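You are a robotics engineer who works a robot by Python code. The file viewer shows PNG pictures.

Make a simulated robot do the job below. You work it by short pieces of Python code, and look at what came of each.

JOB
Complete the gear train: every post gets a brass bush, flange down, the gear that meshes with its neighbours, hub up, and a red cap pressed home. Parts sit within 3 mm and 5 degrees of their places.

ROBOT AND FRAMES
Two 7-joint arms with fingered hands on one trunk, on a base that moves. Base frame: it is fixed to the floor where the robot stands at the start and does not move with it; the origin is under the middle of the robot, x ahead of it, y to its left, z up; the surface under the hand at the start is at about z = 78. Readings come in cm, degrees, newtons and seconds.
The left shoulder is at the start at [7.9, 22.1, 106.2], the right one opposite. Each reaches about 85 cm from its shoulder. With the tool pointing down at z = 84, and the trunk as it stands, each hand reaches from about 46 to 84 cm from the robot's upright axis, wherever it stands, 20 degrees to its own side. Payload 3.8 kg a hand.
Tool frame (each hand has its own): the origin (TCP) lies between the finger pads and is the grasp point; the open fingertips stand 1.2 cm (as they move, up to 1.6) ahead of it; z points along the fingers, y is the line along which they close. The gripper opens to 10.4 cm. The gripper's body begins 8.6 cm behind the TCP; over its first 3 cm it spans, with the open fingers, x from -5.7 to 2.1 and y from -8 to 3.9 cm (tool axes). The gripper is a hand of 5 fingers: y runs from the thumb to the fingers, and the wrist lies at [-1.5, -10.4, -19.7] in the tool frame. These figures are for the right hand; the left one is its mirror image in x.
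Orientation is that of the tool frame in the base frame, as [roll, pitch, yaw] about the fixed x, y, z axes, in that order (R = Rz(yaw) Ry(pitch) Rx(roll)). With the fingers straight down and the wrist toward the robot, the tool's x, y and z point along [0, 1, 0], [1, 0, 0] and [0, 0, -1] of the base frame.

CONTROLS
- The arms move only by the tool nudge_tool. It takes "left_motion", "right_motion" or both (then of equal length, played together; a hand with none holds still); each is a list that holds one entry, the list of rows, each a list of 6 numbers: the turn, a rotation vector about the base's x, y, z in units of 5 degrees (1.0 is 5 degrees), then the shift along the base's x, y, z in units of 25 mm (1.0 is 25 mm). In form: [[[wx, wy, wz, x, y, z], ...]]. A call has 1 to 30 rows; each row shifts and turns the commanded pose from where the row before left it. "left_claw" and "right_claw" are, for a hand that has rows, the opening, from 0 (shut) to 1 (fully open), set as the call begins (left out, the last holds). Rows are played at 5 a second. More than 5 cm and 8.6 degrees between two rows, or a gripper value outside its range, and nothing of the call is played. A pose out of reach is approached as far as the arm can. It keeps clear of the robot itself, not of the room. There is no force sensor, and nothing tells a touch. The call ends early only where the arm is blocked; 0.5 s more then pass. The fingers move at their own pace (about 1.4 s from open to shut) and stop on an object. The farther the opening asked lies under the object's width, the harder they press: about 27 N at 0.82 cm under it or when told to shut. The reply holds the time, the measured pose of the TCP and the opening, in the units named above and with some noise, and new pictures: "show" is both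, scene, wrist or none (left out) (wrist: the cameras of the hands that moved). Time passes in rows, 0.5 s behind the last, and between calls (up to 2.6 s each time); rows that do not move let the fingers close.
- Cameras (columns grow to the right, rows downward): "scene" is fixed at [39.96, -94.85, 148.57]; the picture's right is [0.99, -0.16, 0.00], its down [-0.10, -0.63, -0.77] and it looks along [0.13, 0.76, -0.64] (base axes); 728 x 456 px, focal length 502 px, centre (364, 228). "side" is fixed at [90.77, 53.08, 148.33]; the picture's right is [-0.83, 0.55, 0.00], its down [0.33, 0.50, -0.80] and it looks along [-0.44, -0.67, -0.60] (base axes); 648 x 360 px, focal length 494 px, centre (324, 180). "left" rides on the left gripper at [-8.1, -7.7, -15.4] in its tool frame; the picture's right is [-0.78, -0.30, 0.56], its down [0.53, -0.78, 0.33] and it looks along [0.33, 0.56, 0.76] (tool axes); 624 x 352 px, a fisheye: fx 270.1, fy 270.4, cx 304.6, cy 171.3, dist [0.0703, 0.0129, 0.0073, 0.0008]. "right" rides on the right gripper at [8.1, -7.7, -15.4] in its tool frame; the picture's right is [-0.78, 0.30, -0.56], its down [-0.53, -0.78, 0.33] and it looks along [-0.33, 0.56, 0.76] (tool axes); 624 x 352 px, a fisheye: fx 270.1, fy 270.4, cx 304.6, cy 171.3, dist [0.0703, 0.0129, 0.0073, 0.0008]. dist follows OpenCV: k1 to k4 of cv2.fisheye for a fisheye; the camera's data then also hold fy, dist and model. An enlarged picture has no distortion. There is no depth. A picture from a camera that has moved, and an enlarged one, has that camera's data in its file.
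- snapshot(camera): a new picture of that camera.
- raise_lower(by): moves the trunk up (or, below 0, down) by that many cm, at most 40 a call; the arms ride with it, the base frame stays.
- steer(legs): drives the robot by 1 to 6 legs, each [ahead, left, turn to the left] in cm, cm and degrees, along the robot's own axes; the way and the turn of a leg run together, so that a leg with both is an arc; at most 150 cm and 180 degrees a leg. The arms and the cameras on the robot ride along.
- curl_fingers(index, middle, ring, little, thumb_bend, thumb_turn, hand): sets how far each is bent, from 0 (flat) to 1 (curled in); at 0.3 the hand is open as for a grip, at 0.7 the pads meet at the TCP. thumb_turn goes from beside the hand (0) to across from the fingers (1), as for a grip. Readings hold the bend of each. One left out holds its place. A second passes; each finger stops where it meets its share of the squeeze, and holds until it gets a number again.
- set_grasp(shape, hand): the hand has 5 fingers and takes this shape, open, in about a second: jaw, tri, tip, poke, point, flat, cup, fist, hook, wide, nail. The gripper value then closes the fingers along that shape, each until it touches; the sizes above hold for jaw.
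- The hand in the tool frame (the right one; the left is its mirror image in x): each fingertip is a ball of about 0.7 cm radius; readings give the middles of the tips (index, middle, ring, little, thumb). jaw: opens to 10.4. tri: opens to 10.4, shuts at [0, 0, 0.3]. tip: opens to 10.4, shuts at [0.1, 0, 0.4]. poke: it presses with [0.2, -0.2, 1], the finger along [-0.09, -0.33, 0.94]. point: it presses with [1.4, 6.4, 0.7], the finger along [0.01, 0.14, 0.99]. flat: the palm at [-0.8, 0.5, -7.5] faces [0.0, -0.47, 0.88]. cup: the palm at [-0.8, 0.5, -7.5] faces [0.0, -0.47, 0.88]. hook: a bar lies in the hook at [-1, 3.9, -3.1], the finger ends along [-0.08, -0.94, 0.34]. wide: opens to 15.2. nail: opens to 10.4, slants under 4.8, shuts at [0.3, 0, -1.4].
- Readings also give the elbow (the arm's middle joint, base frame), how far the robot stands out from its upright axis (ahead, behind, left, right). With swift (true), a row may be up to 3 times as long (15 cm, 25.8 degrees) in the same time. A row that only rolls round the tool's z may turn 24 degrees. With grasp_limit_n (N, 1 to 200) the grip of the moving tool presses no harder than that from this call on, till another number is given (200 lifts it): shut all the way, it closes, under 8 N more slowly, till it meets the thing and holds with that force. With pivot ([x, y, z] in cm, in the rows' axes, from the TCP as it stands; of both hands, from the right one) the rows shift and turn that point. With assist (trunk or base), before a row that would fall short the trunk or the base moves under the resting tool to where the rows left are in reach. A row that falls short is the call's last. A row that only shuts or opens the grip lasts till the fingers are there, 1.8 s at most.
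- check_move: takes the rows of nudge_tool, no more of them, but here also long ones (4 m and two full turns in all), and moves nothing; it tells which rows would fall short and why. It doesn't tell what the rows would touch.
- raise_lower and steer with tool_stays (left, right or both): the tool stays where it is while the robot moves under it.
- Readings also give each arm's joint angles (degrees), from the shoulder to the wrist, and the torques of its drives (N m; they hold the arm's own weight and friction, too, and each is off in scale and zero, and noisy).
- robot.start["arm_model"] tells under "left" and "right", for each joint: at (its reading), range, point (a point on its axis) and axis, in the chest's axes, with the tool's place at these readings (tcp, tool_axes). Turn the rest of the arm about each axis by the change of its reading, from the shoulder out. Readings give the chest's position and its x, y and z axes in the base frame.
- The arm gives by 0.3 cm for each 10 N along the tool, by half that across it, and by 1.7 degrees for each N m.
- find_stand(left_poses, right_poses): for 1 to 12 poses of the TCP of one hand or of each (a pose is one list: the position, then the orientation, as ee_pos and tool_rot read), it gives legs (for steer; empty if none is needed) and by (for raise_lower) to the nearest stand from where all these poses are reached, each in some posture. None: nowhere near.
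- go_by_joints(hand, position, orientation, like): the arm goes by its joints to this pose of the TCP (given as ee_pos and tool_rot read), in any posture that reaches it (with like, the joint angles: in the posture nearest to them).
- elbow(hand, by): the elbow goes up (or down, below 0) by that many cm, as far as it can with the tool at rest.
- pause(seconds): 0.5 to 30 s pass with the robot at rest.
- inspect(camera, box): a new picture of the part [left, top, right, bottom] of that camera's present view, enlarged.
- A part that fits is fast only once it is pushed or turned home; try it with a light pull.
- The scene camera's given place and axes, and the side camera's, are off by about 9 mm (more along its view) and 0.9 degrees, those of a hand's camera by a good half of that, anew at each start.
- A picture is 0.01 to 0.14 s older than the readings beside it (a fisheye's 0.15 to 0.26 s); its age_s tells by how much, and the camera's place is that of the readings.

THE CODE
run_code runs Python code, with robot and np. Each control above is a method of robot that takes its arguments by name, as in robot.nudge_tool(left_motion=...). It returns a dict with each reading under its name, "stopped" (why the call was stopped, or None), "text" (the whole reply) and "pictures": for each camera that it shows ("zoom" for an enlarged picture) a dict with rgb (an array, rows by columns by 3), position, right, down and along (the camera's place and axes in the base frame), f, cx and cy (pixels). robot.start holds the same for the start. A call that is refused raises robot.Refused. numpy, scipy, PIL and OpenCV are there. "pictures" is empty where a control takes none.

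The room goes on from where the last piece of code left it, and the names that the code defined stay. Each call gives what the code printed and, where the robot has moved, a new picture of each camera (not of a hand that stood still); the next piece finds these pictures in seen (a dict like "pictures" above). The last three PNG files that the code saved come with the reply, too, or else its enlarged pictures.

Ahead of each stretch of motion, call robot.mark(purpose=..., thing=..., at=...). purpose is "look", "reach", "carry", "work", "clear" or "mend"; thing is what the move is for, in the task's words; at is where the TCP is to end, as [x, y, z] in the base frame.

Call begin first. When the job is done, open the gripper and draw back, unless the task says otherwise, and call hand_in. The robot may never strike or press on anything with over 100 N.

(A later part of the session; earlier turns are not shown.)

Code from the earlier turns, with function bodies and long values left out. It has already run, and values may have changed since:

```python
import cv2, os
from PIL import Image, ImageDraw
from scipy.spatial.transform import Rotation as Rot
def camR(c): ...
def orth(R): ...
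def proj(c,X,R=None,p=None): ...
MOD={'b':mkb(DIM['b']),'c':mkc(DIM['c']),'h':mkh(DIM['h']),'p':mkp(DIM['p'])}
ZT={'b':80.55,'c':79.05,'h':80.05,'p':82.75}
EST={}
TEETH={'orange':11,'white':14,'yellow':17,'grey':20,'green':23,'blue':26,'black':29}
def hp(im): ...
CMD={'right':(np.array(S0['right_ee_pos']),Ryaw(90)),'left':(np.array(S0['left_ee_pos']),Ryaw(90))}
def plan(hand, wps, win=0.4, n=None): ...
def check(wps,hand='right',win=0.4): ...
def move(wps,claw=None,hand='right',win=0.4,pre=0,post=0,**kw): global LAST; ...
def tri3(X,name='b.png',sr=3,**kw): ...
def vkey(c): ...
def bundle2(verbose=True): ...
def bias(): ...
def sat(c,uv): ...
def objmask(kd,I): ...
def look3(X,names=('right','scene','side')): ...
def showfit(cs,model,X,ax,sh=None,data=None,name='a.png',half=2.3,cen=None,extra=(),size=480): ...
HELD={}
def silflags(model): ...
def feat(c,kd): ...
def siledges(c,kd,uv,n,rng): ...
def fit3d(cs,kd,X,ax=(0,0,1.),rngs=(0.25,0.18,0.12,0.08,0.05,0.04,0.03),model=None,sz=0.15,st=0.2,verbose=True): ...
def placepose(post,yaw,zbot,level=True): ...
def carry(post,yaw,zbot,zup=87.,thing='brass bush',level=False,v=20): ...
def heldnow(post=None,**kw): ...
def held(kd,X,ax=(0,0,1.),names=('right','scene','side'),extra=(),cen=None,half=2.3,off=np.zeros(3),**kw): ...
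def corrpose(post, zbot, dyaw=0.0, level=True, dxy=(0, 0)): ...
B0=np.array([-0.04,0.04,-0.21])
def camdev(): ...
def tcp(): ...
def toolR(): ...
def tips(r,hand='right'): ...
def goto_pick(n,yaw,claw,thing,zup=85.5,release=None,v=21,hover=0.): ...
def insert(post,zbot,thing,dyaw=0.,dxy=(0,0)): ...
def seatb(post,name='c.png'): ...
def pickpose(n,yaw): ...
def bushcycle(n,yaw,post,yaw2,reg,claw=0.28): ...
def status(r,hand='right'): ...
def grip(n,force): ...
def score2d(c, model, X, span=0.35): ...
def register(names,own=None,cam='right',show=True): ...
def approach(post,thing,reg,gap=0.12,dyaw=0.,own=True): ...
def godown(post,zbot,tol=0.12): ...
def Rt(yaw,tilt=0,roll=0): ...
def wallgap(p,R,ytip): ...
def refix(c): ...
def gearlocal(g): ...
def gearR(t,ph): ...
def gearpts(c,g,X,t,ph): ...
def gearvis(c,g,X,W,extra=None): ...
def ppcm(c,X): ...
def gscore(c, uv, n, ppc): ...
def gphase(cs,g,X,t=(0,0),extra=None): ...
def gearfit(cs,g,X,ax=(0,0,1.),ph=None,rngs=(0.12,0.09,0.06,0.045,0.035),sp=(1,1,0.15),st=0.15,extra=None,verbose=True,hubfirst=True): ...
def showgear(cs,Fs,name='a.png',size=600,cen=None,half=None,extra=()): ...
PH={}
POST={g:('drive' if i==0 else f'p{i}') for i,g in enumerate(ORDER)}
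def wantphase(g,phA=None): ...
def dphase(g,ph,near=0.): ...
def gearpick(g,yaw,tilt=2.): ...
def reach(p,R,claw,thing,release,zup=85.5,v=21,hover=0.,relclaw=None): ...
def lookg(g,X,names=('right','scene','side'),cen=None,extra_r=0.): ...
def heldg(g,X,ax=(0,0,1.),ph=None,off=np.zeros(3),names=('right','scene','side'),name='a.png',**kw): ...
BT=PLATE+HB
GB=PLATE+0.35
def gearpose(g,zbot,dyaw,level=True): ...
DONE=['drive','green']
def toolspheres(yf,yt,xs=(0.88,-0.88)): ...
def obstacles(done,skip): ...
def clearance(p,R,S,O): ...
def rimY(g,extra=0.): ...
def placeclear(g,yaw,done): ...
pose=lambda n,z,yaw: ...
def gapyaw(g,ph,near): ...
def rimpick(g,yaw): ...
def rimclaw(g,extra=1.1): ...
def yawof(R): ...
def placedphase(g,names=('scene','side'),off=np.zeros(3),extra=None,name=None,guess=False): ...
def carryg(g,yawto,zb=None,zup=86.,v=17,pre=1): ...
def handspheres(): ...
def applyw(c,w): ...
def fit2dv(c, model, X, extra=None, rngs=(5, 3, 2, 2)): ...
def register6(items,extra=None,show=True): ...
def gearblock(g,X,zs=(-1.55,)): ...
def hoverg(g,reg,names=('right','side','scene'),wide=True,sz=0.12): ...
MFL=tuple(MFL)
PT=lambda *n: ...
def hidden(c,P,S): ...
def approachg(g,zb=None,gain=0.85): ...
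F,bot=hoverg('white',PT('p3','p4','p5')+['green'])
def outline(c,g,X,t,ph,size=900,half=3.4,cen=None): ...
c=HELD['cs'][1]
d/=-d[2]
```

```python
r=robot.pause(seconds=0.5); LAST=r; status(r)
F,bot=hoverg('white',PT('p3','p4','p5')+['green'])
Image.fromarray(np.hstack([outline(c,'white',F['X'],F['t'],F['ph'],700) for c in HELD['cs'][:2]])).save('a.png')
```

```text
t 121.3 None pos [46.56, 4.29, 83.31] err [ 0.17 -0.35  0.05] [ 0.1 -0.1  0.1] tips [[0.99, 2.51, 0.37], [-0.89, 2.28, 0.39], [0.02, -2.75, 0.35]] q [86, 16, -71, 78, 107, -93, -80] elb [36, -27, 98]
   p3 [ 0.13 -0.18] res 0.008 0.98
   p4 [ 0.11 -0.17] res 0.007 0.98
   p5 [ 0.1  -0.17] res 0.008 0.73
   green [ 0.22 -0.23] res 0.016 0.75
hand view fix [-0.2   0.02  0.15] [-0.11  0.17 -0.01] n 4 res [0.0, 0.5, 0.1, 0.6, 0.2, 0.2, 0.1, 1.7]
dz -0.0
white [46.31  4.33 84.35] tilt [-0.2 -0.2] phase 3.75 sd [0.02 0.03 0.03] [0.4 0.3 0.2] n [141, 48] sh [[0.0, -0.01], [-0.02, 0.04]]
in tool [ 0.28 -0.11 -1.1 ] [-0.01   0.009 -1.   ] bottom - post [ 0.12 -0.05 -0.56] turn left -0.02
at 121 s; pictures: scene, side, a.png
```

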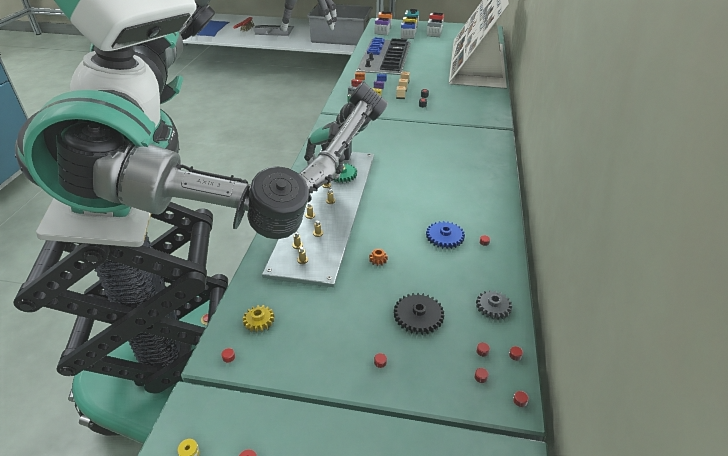

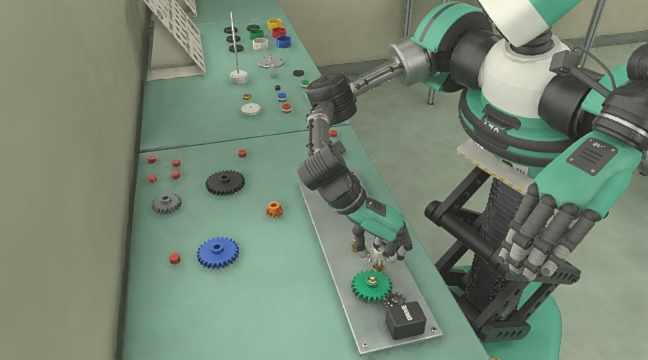

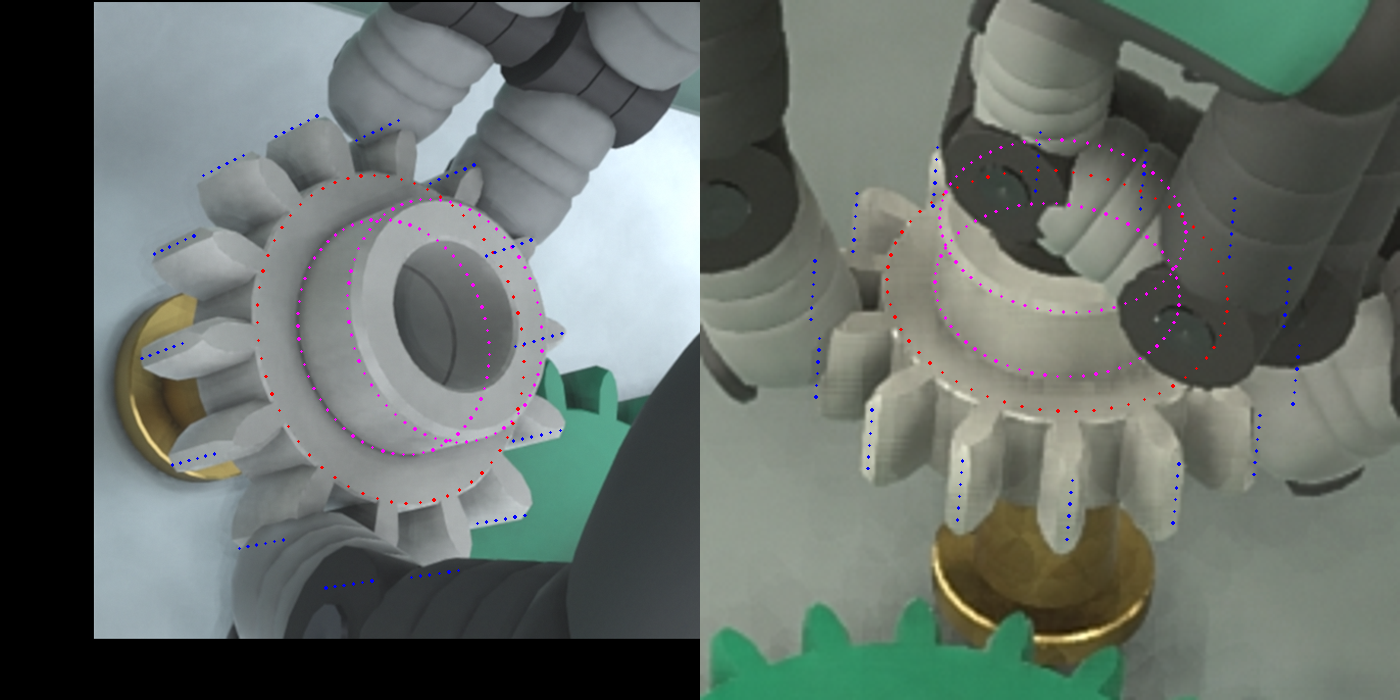

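```python
def inhand():
    # place of the held gear's hole in the hand camera's picture: tells whether it has been pushed in the grip
    X=tcp()+toolR()@HELD['p']; c=lookg(HELD['g'],X,('right',))[0]; Xh=score2d(c,[('c',0.728,0,-180,174,50)],X,0.8)
    Y=orth(camR(c))@(Xh-c['position']); return Y[:2]/Y[2]*18
def downg(g,dxy=(0,0),zend=None):
    ref=inhand(); dy=dphase(g,HELD['ph']); zend=GB+0.02 if zend is None else zend
    p,R=corrpose(POST[g],zend,dy,dxy=dxy); z0=HELD['X'][2]-2.15-zend
    robot.mark(purpose='carry',thing=g+' gear',at=(p+B0).tolist())
    move([(p+[0,0,z0-0.05],R,1.0,10),(p+[0,0,BT-0.55-zend],R,2)],post=1)
    d=inhand()-ref; cd_=camdev(); print('in grip moved',d.round(2),'camdev',cd_.round(2))
    if np.abs(d).max()>0.2 or cd_[2]>0.35: return False
    move([(p,R,2.5)],post=1); d=inhand()-ref; print('in grip moved',d.round(2),'camdev',camdev().round(2))
    return True
ok=downg('white',dxy=(-0.03,-0.03))
F,bot=hoverg('white',PT('p3','p4','p5')); print('over seat',bot[2]-GB)
```

```text
t 122.8 None pos [46.24, 4.41, 82.34] err [-0.   -0.25 -0.08] [ 0.3 -0.3  0.1] tips [[0.99, 2.51, 0.37], [-0.89, 2.28, 0.39], [0.02, -2.75, 0.35]] q [85, 16, -71, 78, 106, -93, -80] elb [36, -28, 98]
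in grip moved [-0.04 -0.02] camdev [-0.05 -0.26 -0.11]
t 124.3 None pos [46.36, 4.39, 80.75] err [ 0.12 -0.27  0.03] [ 0.3 -0.3  0.1] tips [[0.99, 2.51, 0.37], [-0.89, 2.28, 0.39], [0.02, -2.75, 0.35]] q [84, 16, -72, 78, 105, -92, -81] elb [35, -27, 97]
in grip moved [0.03 0.  ] camdev [ 0.01 -0.3   0.08]
   p3 [ 0.09 -0.17] res 0.006 0.87
   p4 [ 0.06 -0.18] res 0.008 0.85
hand view fix [-0.03 -0.03  0.01] [-0.08  0.18 -0.05] n 2 res [0.0, 0.3, 0.1, 0.2]
dz -0.03
white [46.19  4.39 81.93] tilt [ 0.2 -0. ] phase 4.01 sd [0.02 0.03 0.03] [0.4 0.3 0.2] n [136, 49, 15] sh [[-0.01, -0.0], [-0.0, 0.05], [-0.0, -0.05]]
in tool [ 0.23 -0.12 -1.22] [-0.012  0.005 -1.   ] bottom - post [-0.01 -0.   -2.98] turn left -0.28
over seat 0.13256158973045729
at 124 s; pictures: scene, right, side, a.png
```

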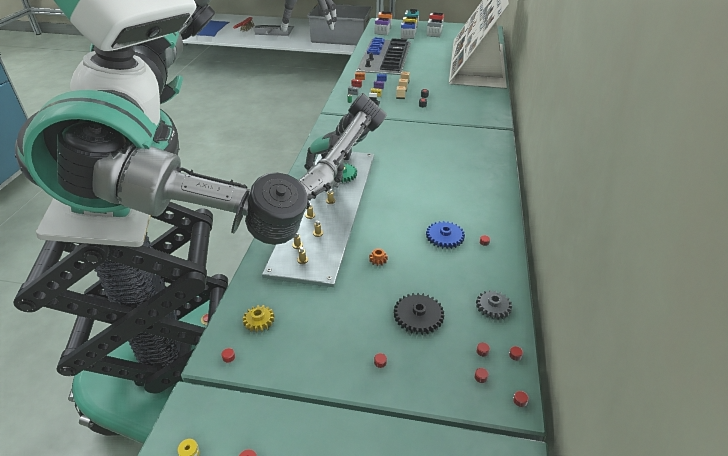

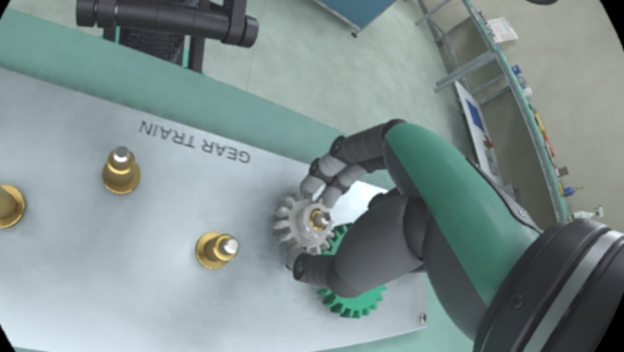

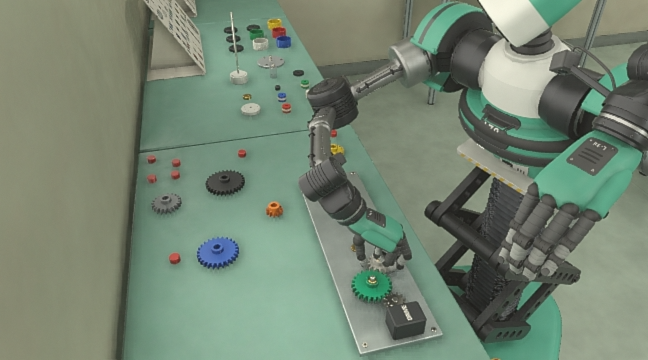

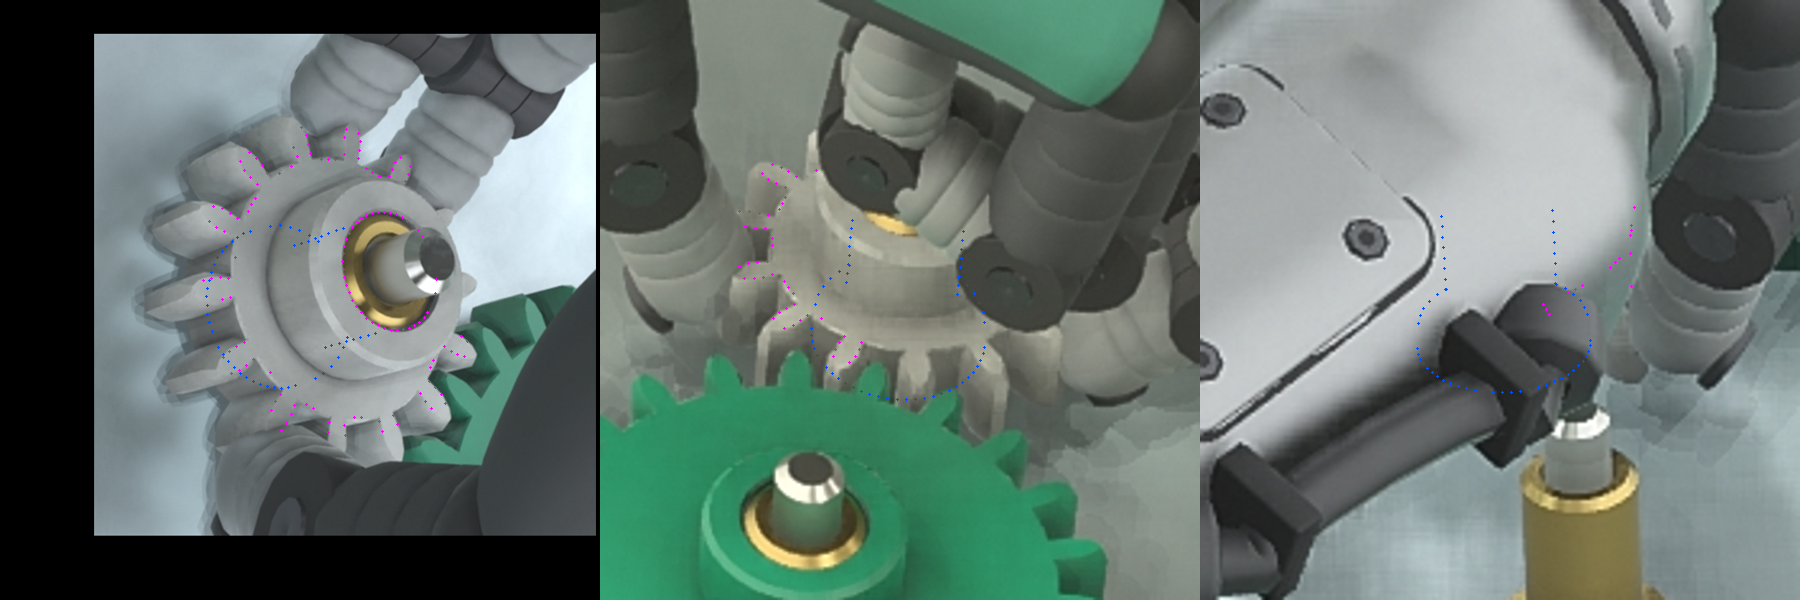

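```python
DONE.append('white'); PH['white']=F['ph']
def reach(p,R,claw,thing,release,zup=85.5,v=21,hover=0.,relclaw=None):
    p0,R0=CMD['right']
    if release:
        robot.mark(purpose='clear',thing=release,at=[float(p0[0]),float(p0[1]),zup]); move([],claw=relclaw or claw,pre=1)
    robot.mark(purpose='reach',thing=thing,at=p.tolist())
    d=(p-p0)*[1,1,0]; u=d/np.linalg.norm(d)
    wps=[(np.r_[p0[:2],zup-0.3],R0,14),(np.r_[p0[:2],zup]+1.5*u,R0,v),(np.r_[p[:2],zup-0.5]-1.0*u-B0*[1,1,0],R,v,40),(np.r_[p[:2],max(zup-3.5,p[2]+hover+0.5)]-B0,R,12),(p-B0+[0,0,hover],R,6)]
    if relclaw and claw>relclaw+0.12:
        # the fingers open wider only once they are above the posts
        rows,poses=plan('right',wps); t=robot.check_move(right_motion=[rows])['text'].split('\n')[0]
        if 'every row is in reach' not in t: raise RuntimeError(t)
        move(wps[:1]); wps=wps[1:]
    return move(wps,claw=claw)
yaw=gapyaw('black',PH['black'],115); p,R=rimpick('black',yaw); print(yaw,rimclaw('black'))
reach(p,R,1.0,'black gear','white gear',relclaw=0.56)
print(camdev())
cs=tri3(EST['black'],items=[(MOD['h'],EST['black'])],sr=1.8)
```

```text
118.6691684265203 1.0
t 126.0 None pos [46.28, 4.44, 80.74] err [ 0.04 -0.22  0.02] [ 0.3 -0.3  0.1] tips [[0.9, 3.55, 0.45], [-0.96, 3.65, 0.42], [-0.03, -3.69, 0.27]] q [84, 16, -72, 78, 105, -92, -81] elb [36, -27, 97]
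t 127.2 None pos [46.36, 4.48, 84.97] err [ 0.12 -0.18 -0.02] [-0.1  0.1  0.2] tips [[0.9, 3.55, 0.45], [-0.96, 3.65, 0.42], [-0.03, -3.69, 0.27]] q [87, 15, -69, 78, 108, -95, -78] elb [36, -27, 99]
t 132.0 None pos [58.93, -37.98, 79.2] err [-0.   -0.31  0.04] [-0.1  0.2  0.2] tips [[0.91, 5.91, 0.26], [-0.89, 5.92, 0.4], [0.01, -5.94, 0.23]] q [69, 73, -60, 89, 93, -50, -20] elb [18, -49, 101]
[ 0.12436005 -0.22760085  0.1093649 ]
at 132 s; pictures: scene, right, side, b.png
```

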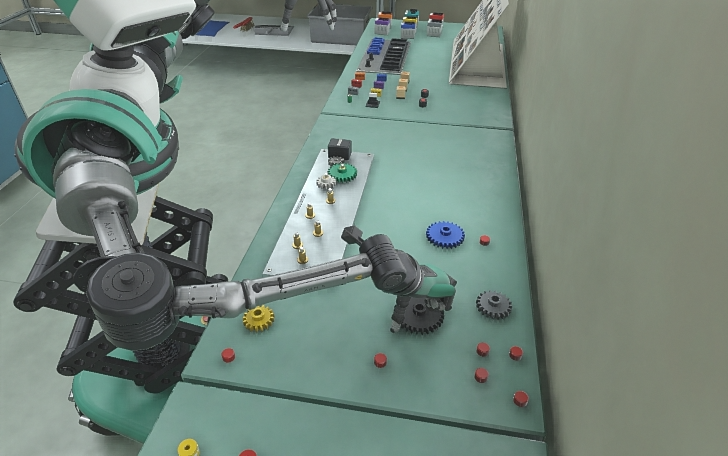

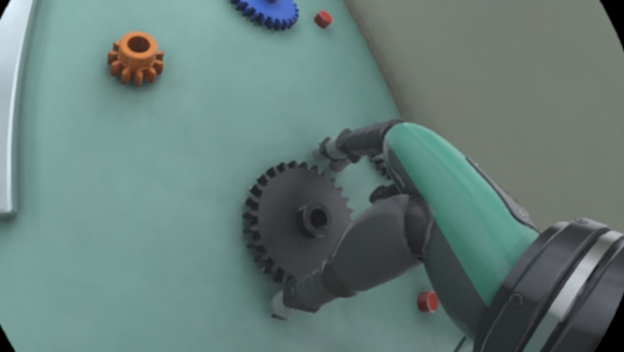

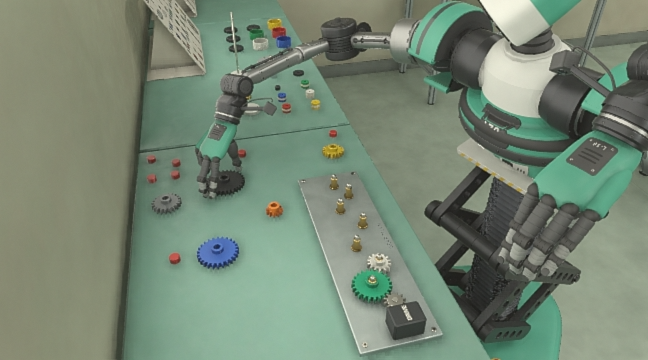

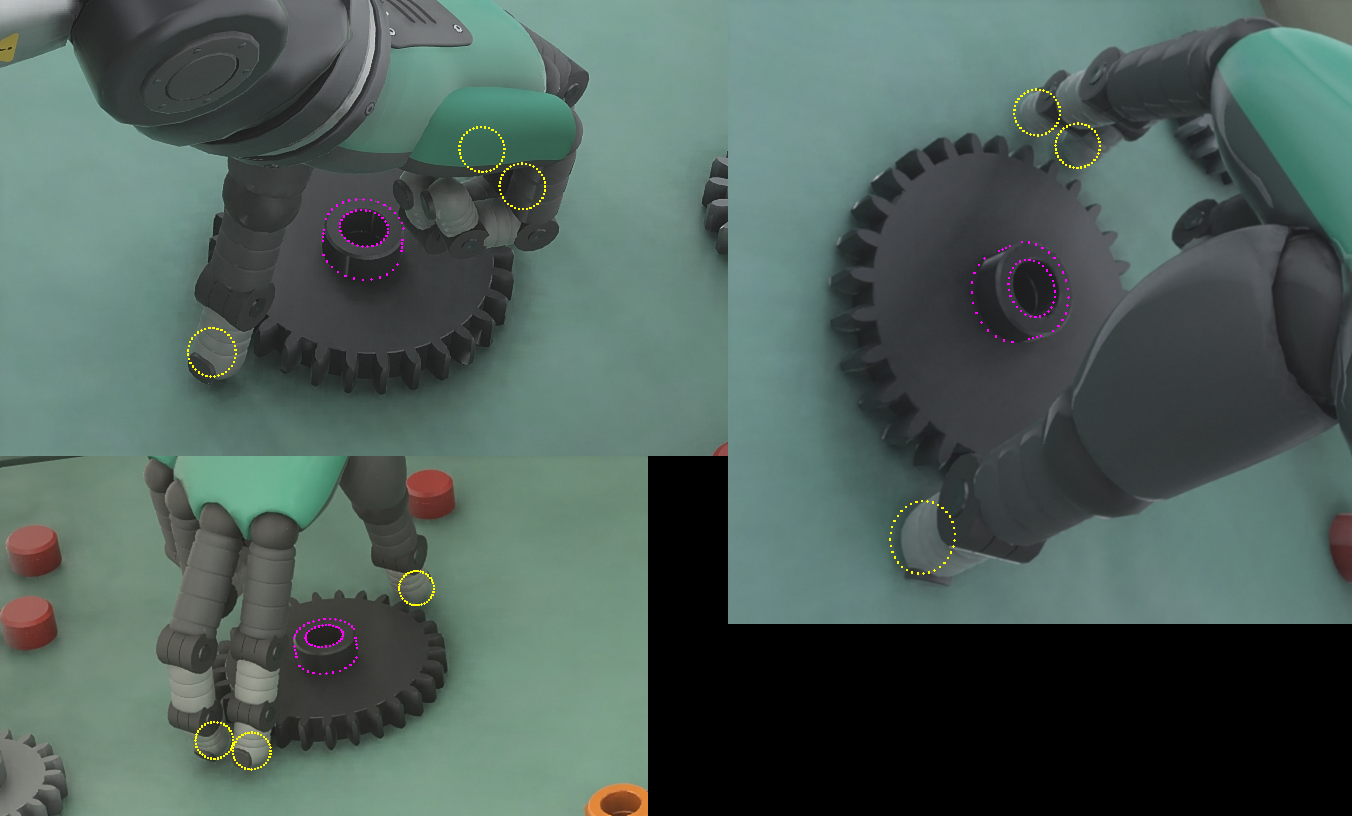

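```python
placedphase('white',name='b.png',guess=True)
move([],claw=0,pre=4,grasp_limit_n=15)
F=heldg('black',EST['black'],ph=PH['black'],rngs=(0.2,0.15,0.12,0.09,0.06,0.045,0.035)); print(camdev())
print('place yaw',yawof(CMD['right'][1])+dphase('black',F['ph'],92-yawof(CMD['right'][1])))
```

```text
white [46.16  4.39 81.83] tilt [ 0.1 -0.1] phase 4.81 sd [0.03 0.04 0.04] [0.2 0.3 0.2] n [159, 161] sh [[-0.01, 0.0], [0.0, -0.0]]
   over seat 0.03 xy [-0.03 -0.  ]
t 133.7 None pos [58.96, -37.97, 79.22] err [ 0.03 -0.3   0.06] [0.  0.1 0.2] tips [[0.89, 4.65, 0.45], [-0.96, 4.79, 0.42], [0.1, -5.09, 0.38]] q [69, 73, -60, 89, 93, -50, -20] elb [18, -49, 101]
black [ 58.87 -37.69  80.29] tilt [-0.2  0.1] phase 6.52 sd [0.02 0.02 0.03] [0.1 0.1 0.1] n [186, 132, 198] sh [[0.02, -0.02], [-0.0, 0.05], [0.03, 0.05]]
in tool [ 0.01 -0.04 -1.13] [ 0.002  0.015 -1.   ]
[ 0.14436005 -0.21760085  0.1193649 ]
place yaw 92.56595025079184
at 134 s; pictures: scene, right, side, b.png, a.png
```

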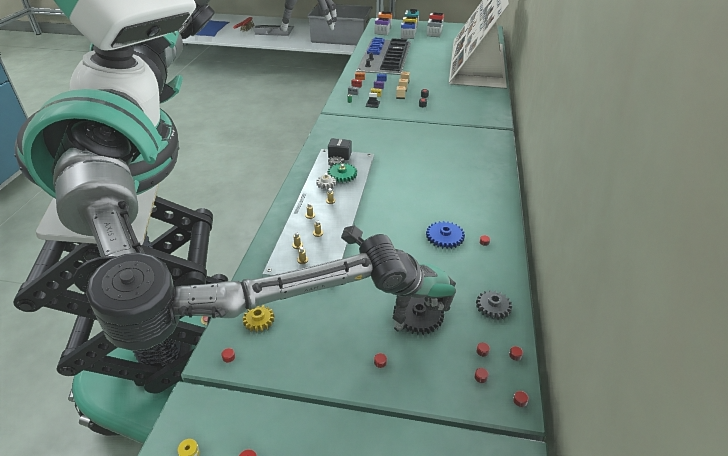

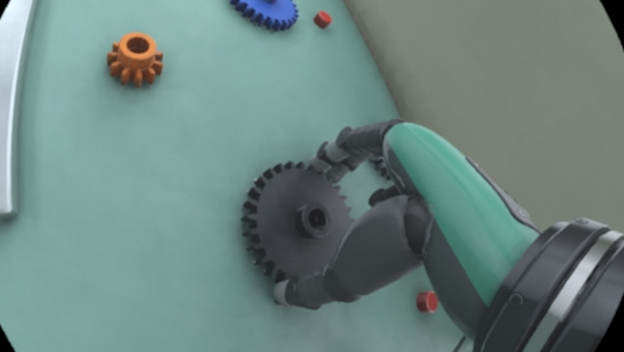

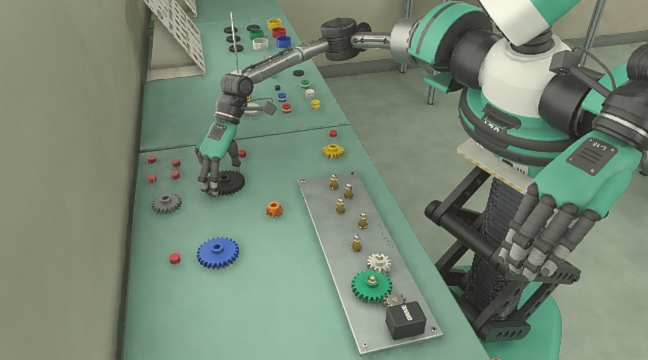

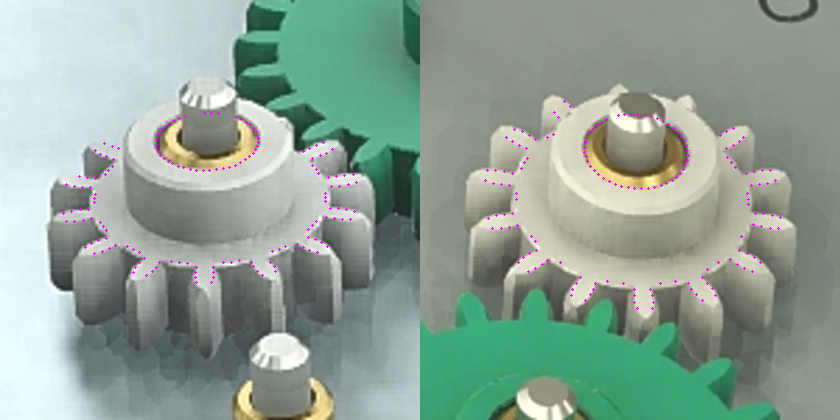

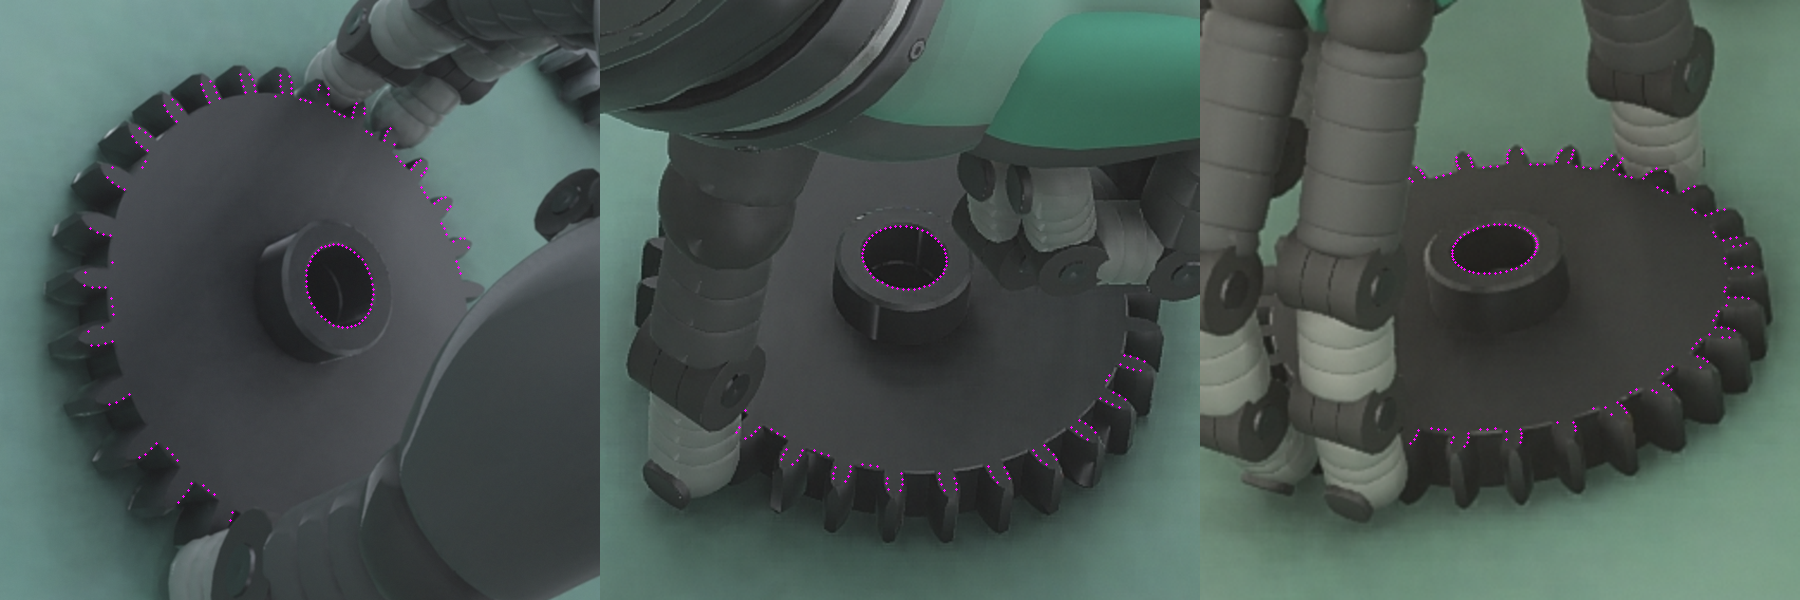

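```python
def carryg(g,yawto,zb=None,zup=85.8,v=17,pre=0):
    p0,R0=CMD['right']; dy=dphase(g,HELD['ph'],yawto-yawof(R0)); zb=ZT['p']+0.45 if zb is None else zb
    Rl=Rot.from_rotvec(np.cross(HELD['ax'],[0,0,1.])).as_matrix()@R0; Rz=lambda a:Rot.from_rotvec([0,0,np.radians(a)]).as_matrix()
    R=Rz(dy)@Rl
    p=np.r_[EST[POST[g]][:2],zb]-R@(HELD['p']-2.15*HELD['a']); print('turn',round(dy,1),'yaw',round(yawof(R),1))
    robot.mark(purpose='carry',thing=g+' gear',at=p.tolist())
    d=(p-p0)*[1,1,0]; u=d/np.linalg.norm(d)
    return move([(np.r_[p0[:2],p0[2]+3.8],R0,7),(np.r_[p0[:2],zup]+2*u,Rz(dy*0.1)@R0,13),(np.r_[p[:2],zup]-B0*[1,1,0],R,v),(p-B0,R,5)],win=0.6,pre=pre,post=1)
carryg('black',92)
F,bot=hoverg('black',PT('p4','p2','p1')+['white','green'])
```

```text
turn -26.1 yaw 92.6
t 137.9 None pos [46.62, -2.19, 84.11] err [ 0.03 -0.08 -0.12] [-0.2  0.4  0.3] tips [[0.89, 4.65, 0.45], [-0.96, 4.79, 0.42], [0.1, -5.09, 0.38]] q [80, 34, -73, 126, 38, -98, 77] elb [32, -36, 97]
   p4 [0.17 0.04] res 0.002 1.0
   p2 [0.17 0.01] res 0.002 0.98
   p1 [0.16 0.01] res 0.002 0.95
   white [0.13 0.01] res 0.01 0.87
   green [ 0.16 -0.04] res 0.019 0.96
hand view fix [0.01 0.02 0.02] [-0.17 -0.    0.04] n 5 res [0.0, 0.3, 0.1, 0.5, 0.2, 0.7, 0.8, 0.8, 1.0, 0.8]
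dz -0.24
black [46.41 -1.94 85.23] tilt [0.7 0.7] phase 5.25 sd [0.02 0.02 0.03] [0.1 0.1 0.1] n [186, 199, 227] sh [[0.02, -0.02], [-0.01, 0.04], [-0.01, 0.07]]
in tool [ 0.17 -0.16 -1.  ] [ 0.014  0.027 -1.   ] bottom - post [-0.15  0.14  0.32] turn left -0.01
at 138 s; pictures: scene, right, side, a.png
```

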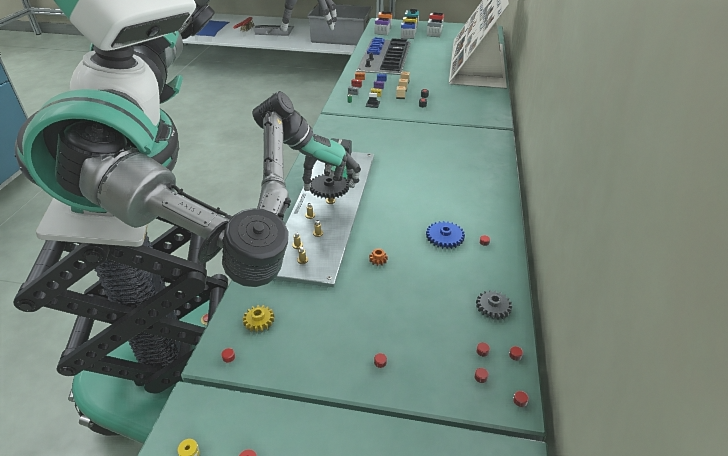

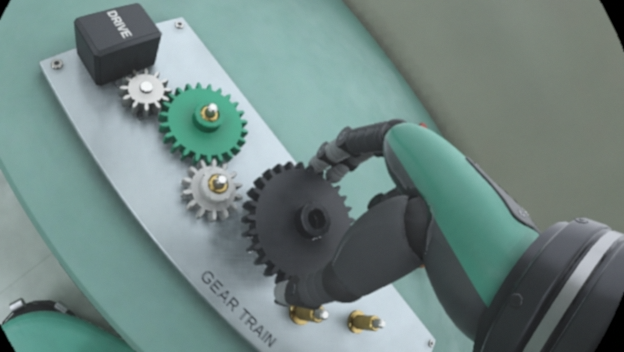

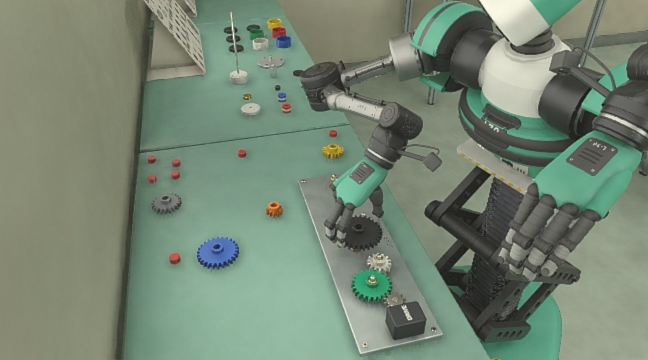

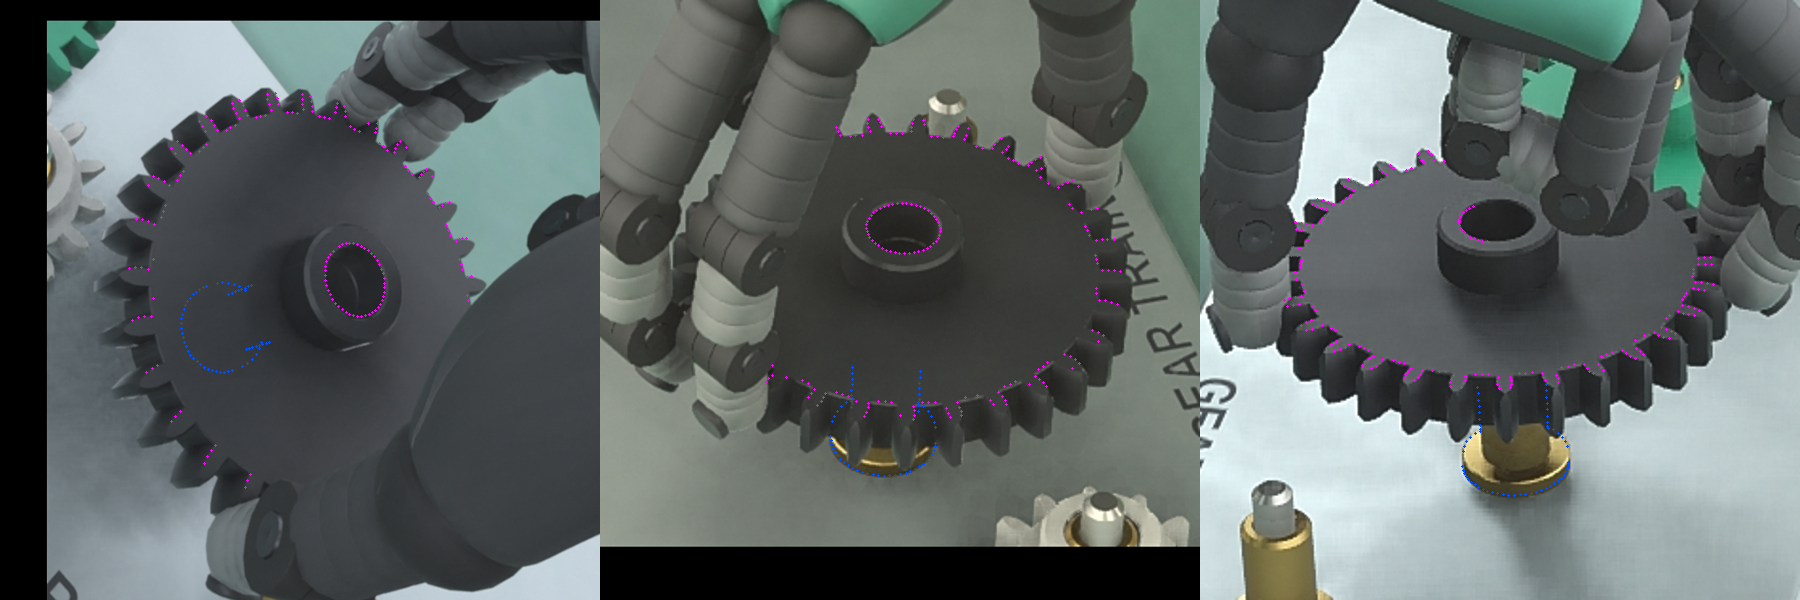

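```python
def approachg(g,zb=None,gain=0.7):
    zb=BT+0.25 if zb is None else zb
    dy=dphase(g,HELD['ph']); bot=HELD['X']-2.15*HELD['ax']; e=(bot-EST[POST[g]])[:2]
    p,R=corrpose(POST[g],zb,dy,dxy=(1-gain)*e); z1=max(bot[2]-0.08,ZT['p']+0.12)-zb
    robot.mark(purpose='carry',thing=g+' gear',at=(p+B0-[0,0,zb-GB]).tolist())
    move([(p+[0,0,z1],R,1.5,12),(p,R,3)],post=1)
def finishg(g,reg,reg2=None):
    approachg(g)
    F,bot=hoverg(g,reg); os.replace('a.png','b.png')
    if np.linalg.norm((bot-EST[POST[g]])[:2])<0.22 and abs(np.radians(dphase(g,F['ph'])))*0.15*TEETH[g]<0.15:
        ok=downg(g); F,bot=hoverg(g,reg2 or reg,wide=False); print(ok,'over seat',bot[2]-GB); return F
F=finishg('black',PT('p4','p2','p1'))
```

```text
t 139.0 None pos [46.84, -2.46, 83.46] err [ 0.15 -0.25  0.14] [ 0.  -0.2 -0.3] tips [[0.89, 4.65, 0.45], [-0.96, 4.79, 0.42], [0.09, -5.09, 0.24]] q [80, 35, -75, 127, 36, -96, 79] elb [32, -37, 97]
   p4 [ 0.1  -0.11] res 0.002 0.97
   p2 [ 0.16 -0.09] res 0.002 0.95
   p1 [ 0.19 -0.08] res 0.002 0.93
hand view fix [0.   0.05 0.11] [-0.11  0.07 -0.06] n 3 res [0.3, 0.3, 0.4, 0.1, 0.1, 0.1]
dz -0.09
black [46.45 -1.95 84.43] tilt [-0.4 -0.2] phase 4.39 sd [0.02 0.02 0.02] [0.1 0.1 0.1] n [197, 203, 220] sh [[0.01, -0.01], [-0.03, 0.04], [0.02, 0.05]]
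in tool [ 0.29 -0.19 -1.11] [ 0.01   0.019 -1.   ] bottom - post [-0.06  0.16 -0.48] turn left 0.86
t 140.6 None pos [46.87, -2.45, 82.49] err [ 0.11 -0.08  0.09] [-0.2  0.1 -0.3] tips [[0.89, 4.65, 0.45], [-0.96, 4.79, 0.42], [0.0, -5.05, 0.23]] q [79, 36, -75, 126, 36, -94, 78] elb [32, -37, 96]
in grip moved [ 0.01 -0.  ] camdev [0.13 0.13 0.04]
t 142.2 None pos [46.77, -2.49, 80.86] err [ 0.01 -0.12  0.15] [-0.1  0.  -0.2] tips [[0.94, 4.61, 0.38], [-0.96, 4.79, 0.42], [0.0, -5.05, 0.23]] q [78, 36, -77, 126, 33, -93, 78] elb [31, -37, 96]
in grip moved [0.02 0.05] camdev [ 0.13 -0.04  0.2 ]
   p4 [ 0.15 -0.23] res 0.002 0.95
   p2 [ 0.21 -0.1 ] res 0.002 0.97
   p1 [ 0.26 -0.06] res 0.003 0.98
hand view fix [0.01 0.05 0.  ] [-0.11  0.07 -0.14] n 3 res [0.1, 0.1, 0.1, 0.2, 0.0, 0.1]
dz -0.09
black [46.56 -2.11 81.86] tilt [ 0.  -0.1] phase 5.41 sd [0.02 0.02 0.02] [0.1 0.1 0.1] n [203, 186, 209] sh [[0.01, -0.01], [-0.03, 0.0], [0.01, 0.06]]
in tool [ 0.28 -0.17 -1.16] [ 0.008  0.02  -1.   ] bottom - post [ 0.02  0.   -3.05] turn left -0.16
True over seat 0.06252532506485409
at 142 s; pictures: scene, right, side, b.png, a.png
```

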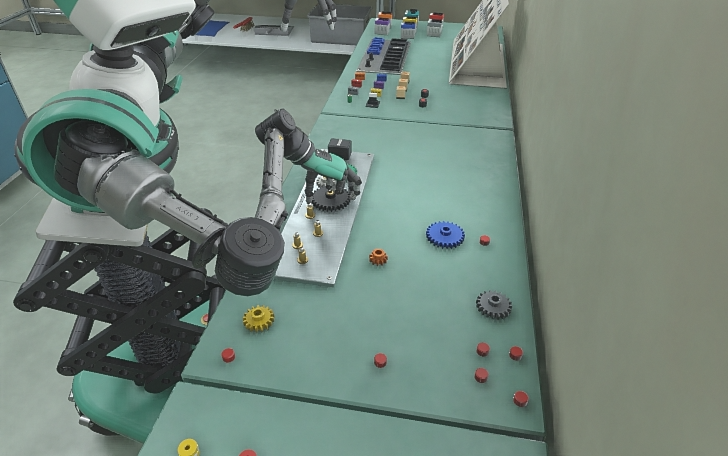

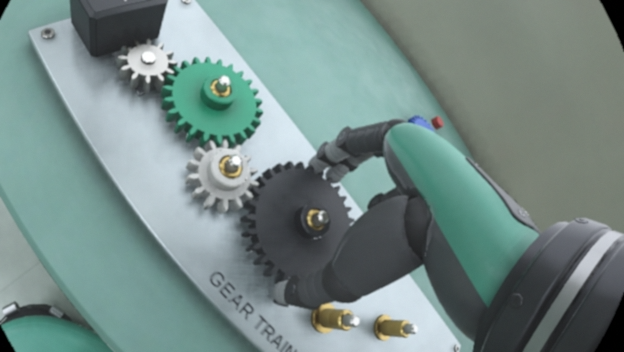

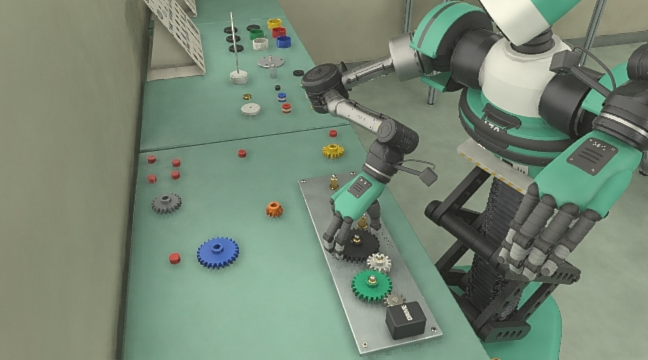

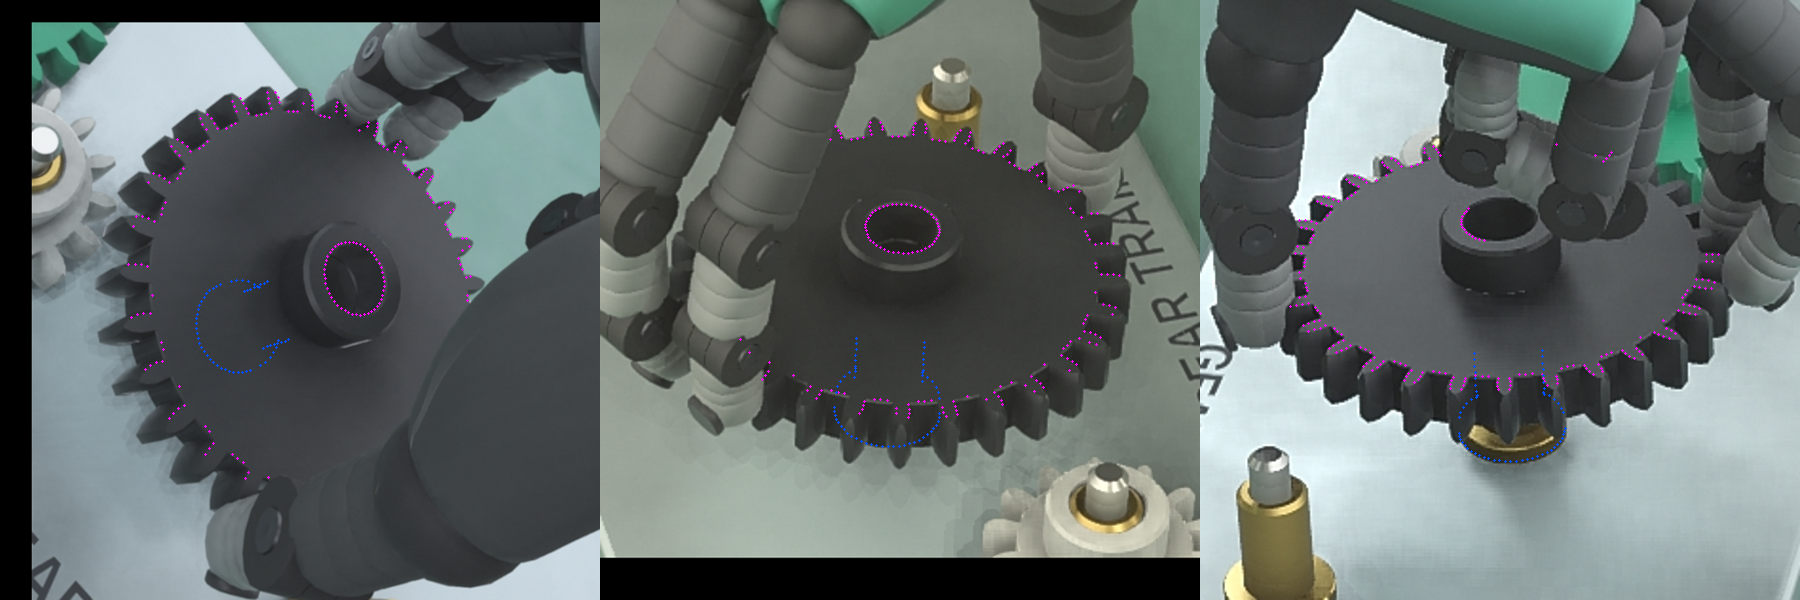

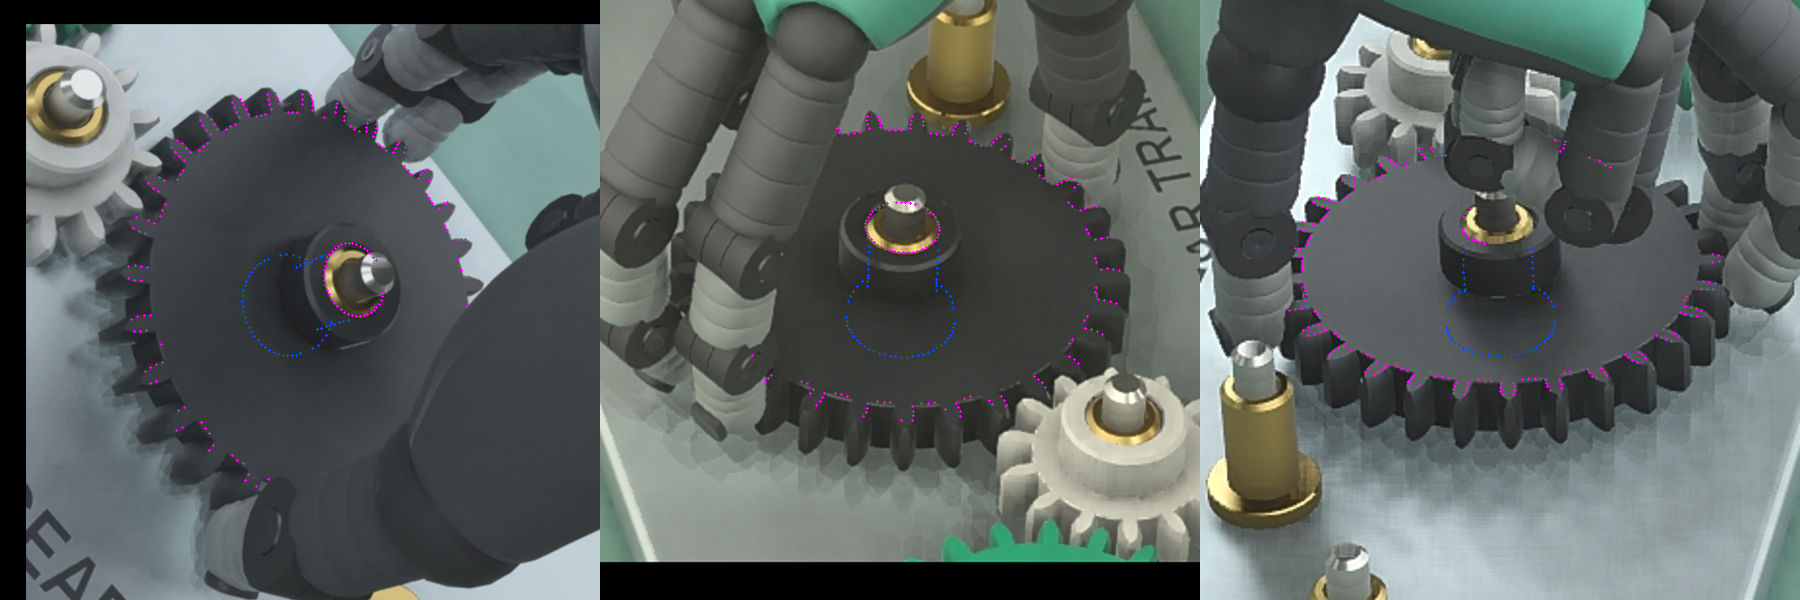

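```python
DONE.append('black'); PH['black']=F['ph']
def reachwps(p,R,zup,v,hover,via):
    p0,R0=CMD['right']; nxt=via[0][0] if via else p; prv=via[-1][0] if via else p0
    u=(np.r_[nxt[:2],0]-p0*[1,1,0]); u/=np.linalg.norm(u); u2=(p*[1,1,0]-np.r_[prv[:2],0]); u2/=np.linalg.norm(u2)
    return [(np.r_[p0[:2],zup-0.5],R0,14),(np.r_[p0[:2],zup]+1.5*u,R0,v)]+[(np.r_[a[:2],zup],Rv,v,40) for a,Rv in via]+[(np.r_[p[:2],zup-0.5]-1.0*u2-B0*[1,1,0],R,v,40),(np.r_[p[:2],max(zup-3.5,p[2]+hover+0.5)]-B0,R,12),(p-B0+[0,0,hover],R,6)]
def reach(p,R,claw,thing,release,zup=85.5,v=21,hover=0.,relclaw=None,via=(),split=None):
    p0,R0=CMD['right']; wps=reachwps(p,R,zup,v,hover,via)
    n,t=check(wps)
    if 'every row is in reach' not in t: raise RuntimeError(t)
    if release:
        robot.mark(purpose='clear',thing=release,at=[float(p0[0]),float(p0[1]),zup-0.5]); move([],claw=relclaw or claw,pre=1)
    if split if split is not None else (relclaw and abs(claw-relclaw)>0.12):
        move(wps[:1],win=0.3); wps=wps[1:]
    robot.mark(purpose='reach',thing=thing,at=p.tolist())
    return move(wps,claw=claw)
yaw=gapyaw('yellow',PH['yellow'],168); p,R=rimpick('yellow',yaw); print(yaw,rimclaw('yellow'))
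via=[(np.array([43.,-19.]),Rt(140,1))]
print(check(reachwps(p,R,85.5,21,0,via)))
reach(p,R,rimclaw('yellow'),'yellow gear','black gear',relclaw=1.0,via=via)
print(camdev())
move([],claw=0,pre=4,grasp_limit_n=12)
F=heldg('yellow',EST['yellow'],ph=PH['yellow'],rngs=(0.2,0.15,0.12,0.09,0.06,0.045,0.035)); print(camdev())
placedphase('black',name='b.png',guess=True)
print('place yaw',yawof(CMD['right'][1])+dphase('yellow',F['ph'],228-yawof(CMD['right'][1])))
```

```text
160.28340915354192 0.6634146341463414
(18, 'every row is in reach')
t 147.4 None pos [46.81, -2.5, 80.92] err [ 0.05 -0.13  0.21] [-0.2  0.1 -0.3] tips [[0.85, 5.78, 0.3], [-0.9, 5.97, 0.41], [-0.04, -5.88, 0.04]] q [78, 36, -77, 126, 33, -93, 78] elb [31, -36, 96]
t 148.8 None pos [46.87, -2.48, 84.73] err [ 0.11 -0.11 -0.06] [-0.1  0.  -0.2] tips [[0.85, 5.78, 0.3], [-0.9, 5.97, 0.41], [-0.04, -5.88, 0.04]] q [82, 35, -73, 127, 39, -97, 78] elb [32, -37, 97]
t 153.0 None pos [30.24, -34.63, 79.12] err [ 0.11 -0.13 -0.04] [-0.2 -0.  -0.2] tips [[0.88, 4.07, 0.36], [-0.92, 4.2, 0.4], [-0.02, -4.11, 0.26]] q [76, 119, -84, 131, 128, -52, -79] elb [-2, -49, 112]
[ 0.03955282 -0.00302799  0.0793649 ]
t 155.3 None pos [30.22, -34.62, 79.14] err [ 0.09 -0.12 -0.02] [-0.2 -0.  -0.2] tips [[0.9, 2.85, 0.41], [-0.78, 2.93, 0.37], [0.01, -3.45, 0.32]] q [76, 119, -84, 131, 128, -52, -79] elb [-2, -49, 112]
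yellow [ 29.96 -34.71  80.25] tilt [-0.2 -0.5] phase 9.21 sd [0.02 0.02 0.03] [0.3 0.2 0.1] n [173, 117, 24] sh [[-0.01, -0.02], [0.05, 0.02], [-0.02, 0.01]]
in tool [ 0.09 -0.24 -1.1 ] [-0.     0.008 -1.   ]
[0.02955282 0.00697201 0.0993649 ]
black [46.56 -2.15 81.83] tilt [ 0.  -0.1] phase 5.25 sd [0.03 0.04 0.04] [0.1 0.1 0.1] n [338, 302] sh [[-0.0, 0.01], [-0.0, -0.0]]
   over seat 0.03 xy [ 0.03 -0.04]
place yaw 237.41693479153395
at 155 s; pictures: scene, right, side, a.png, b.png
```

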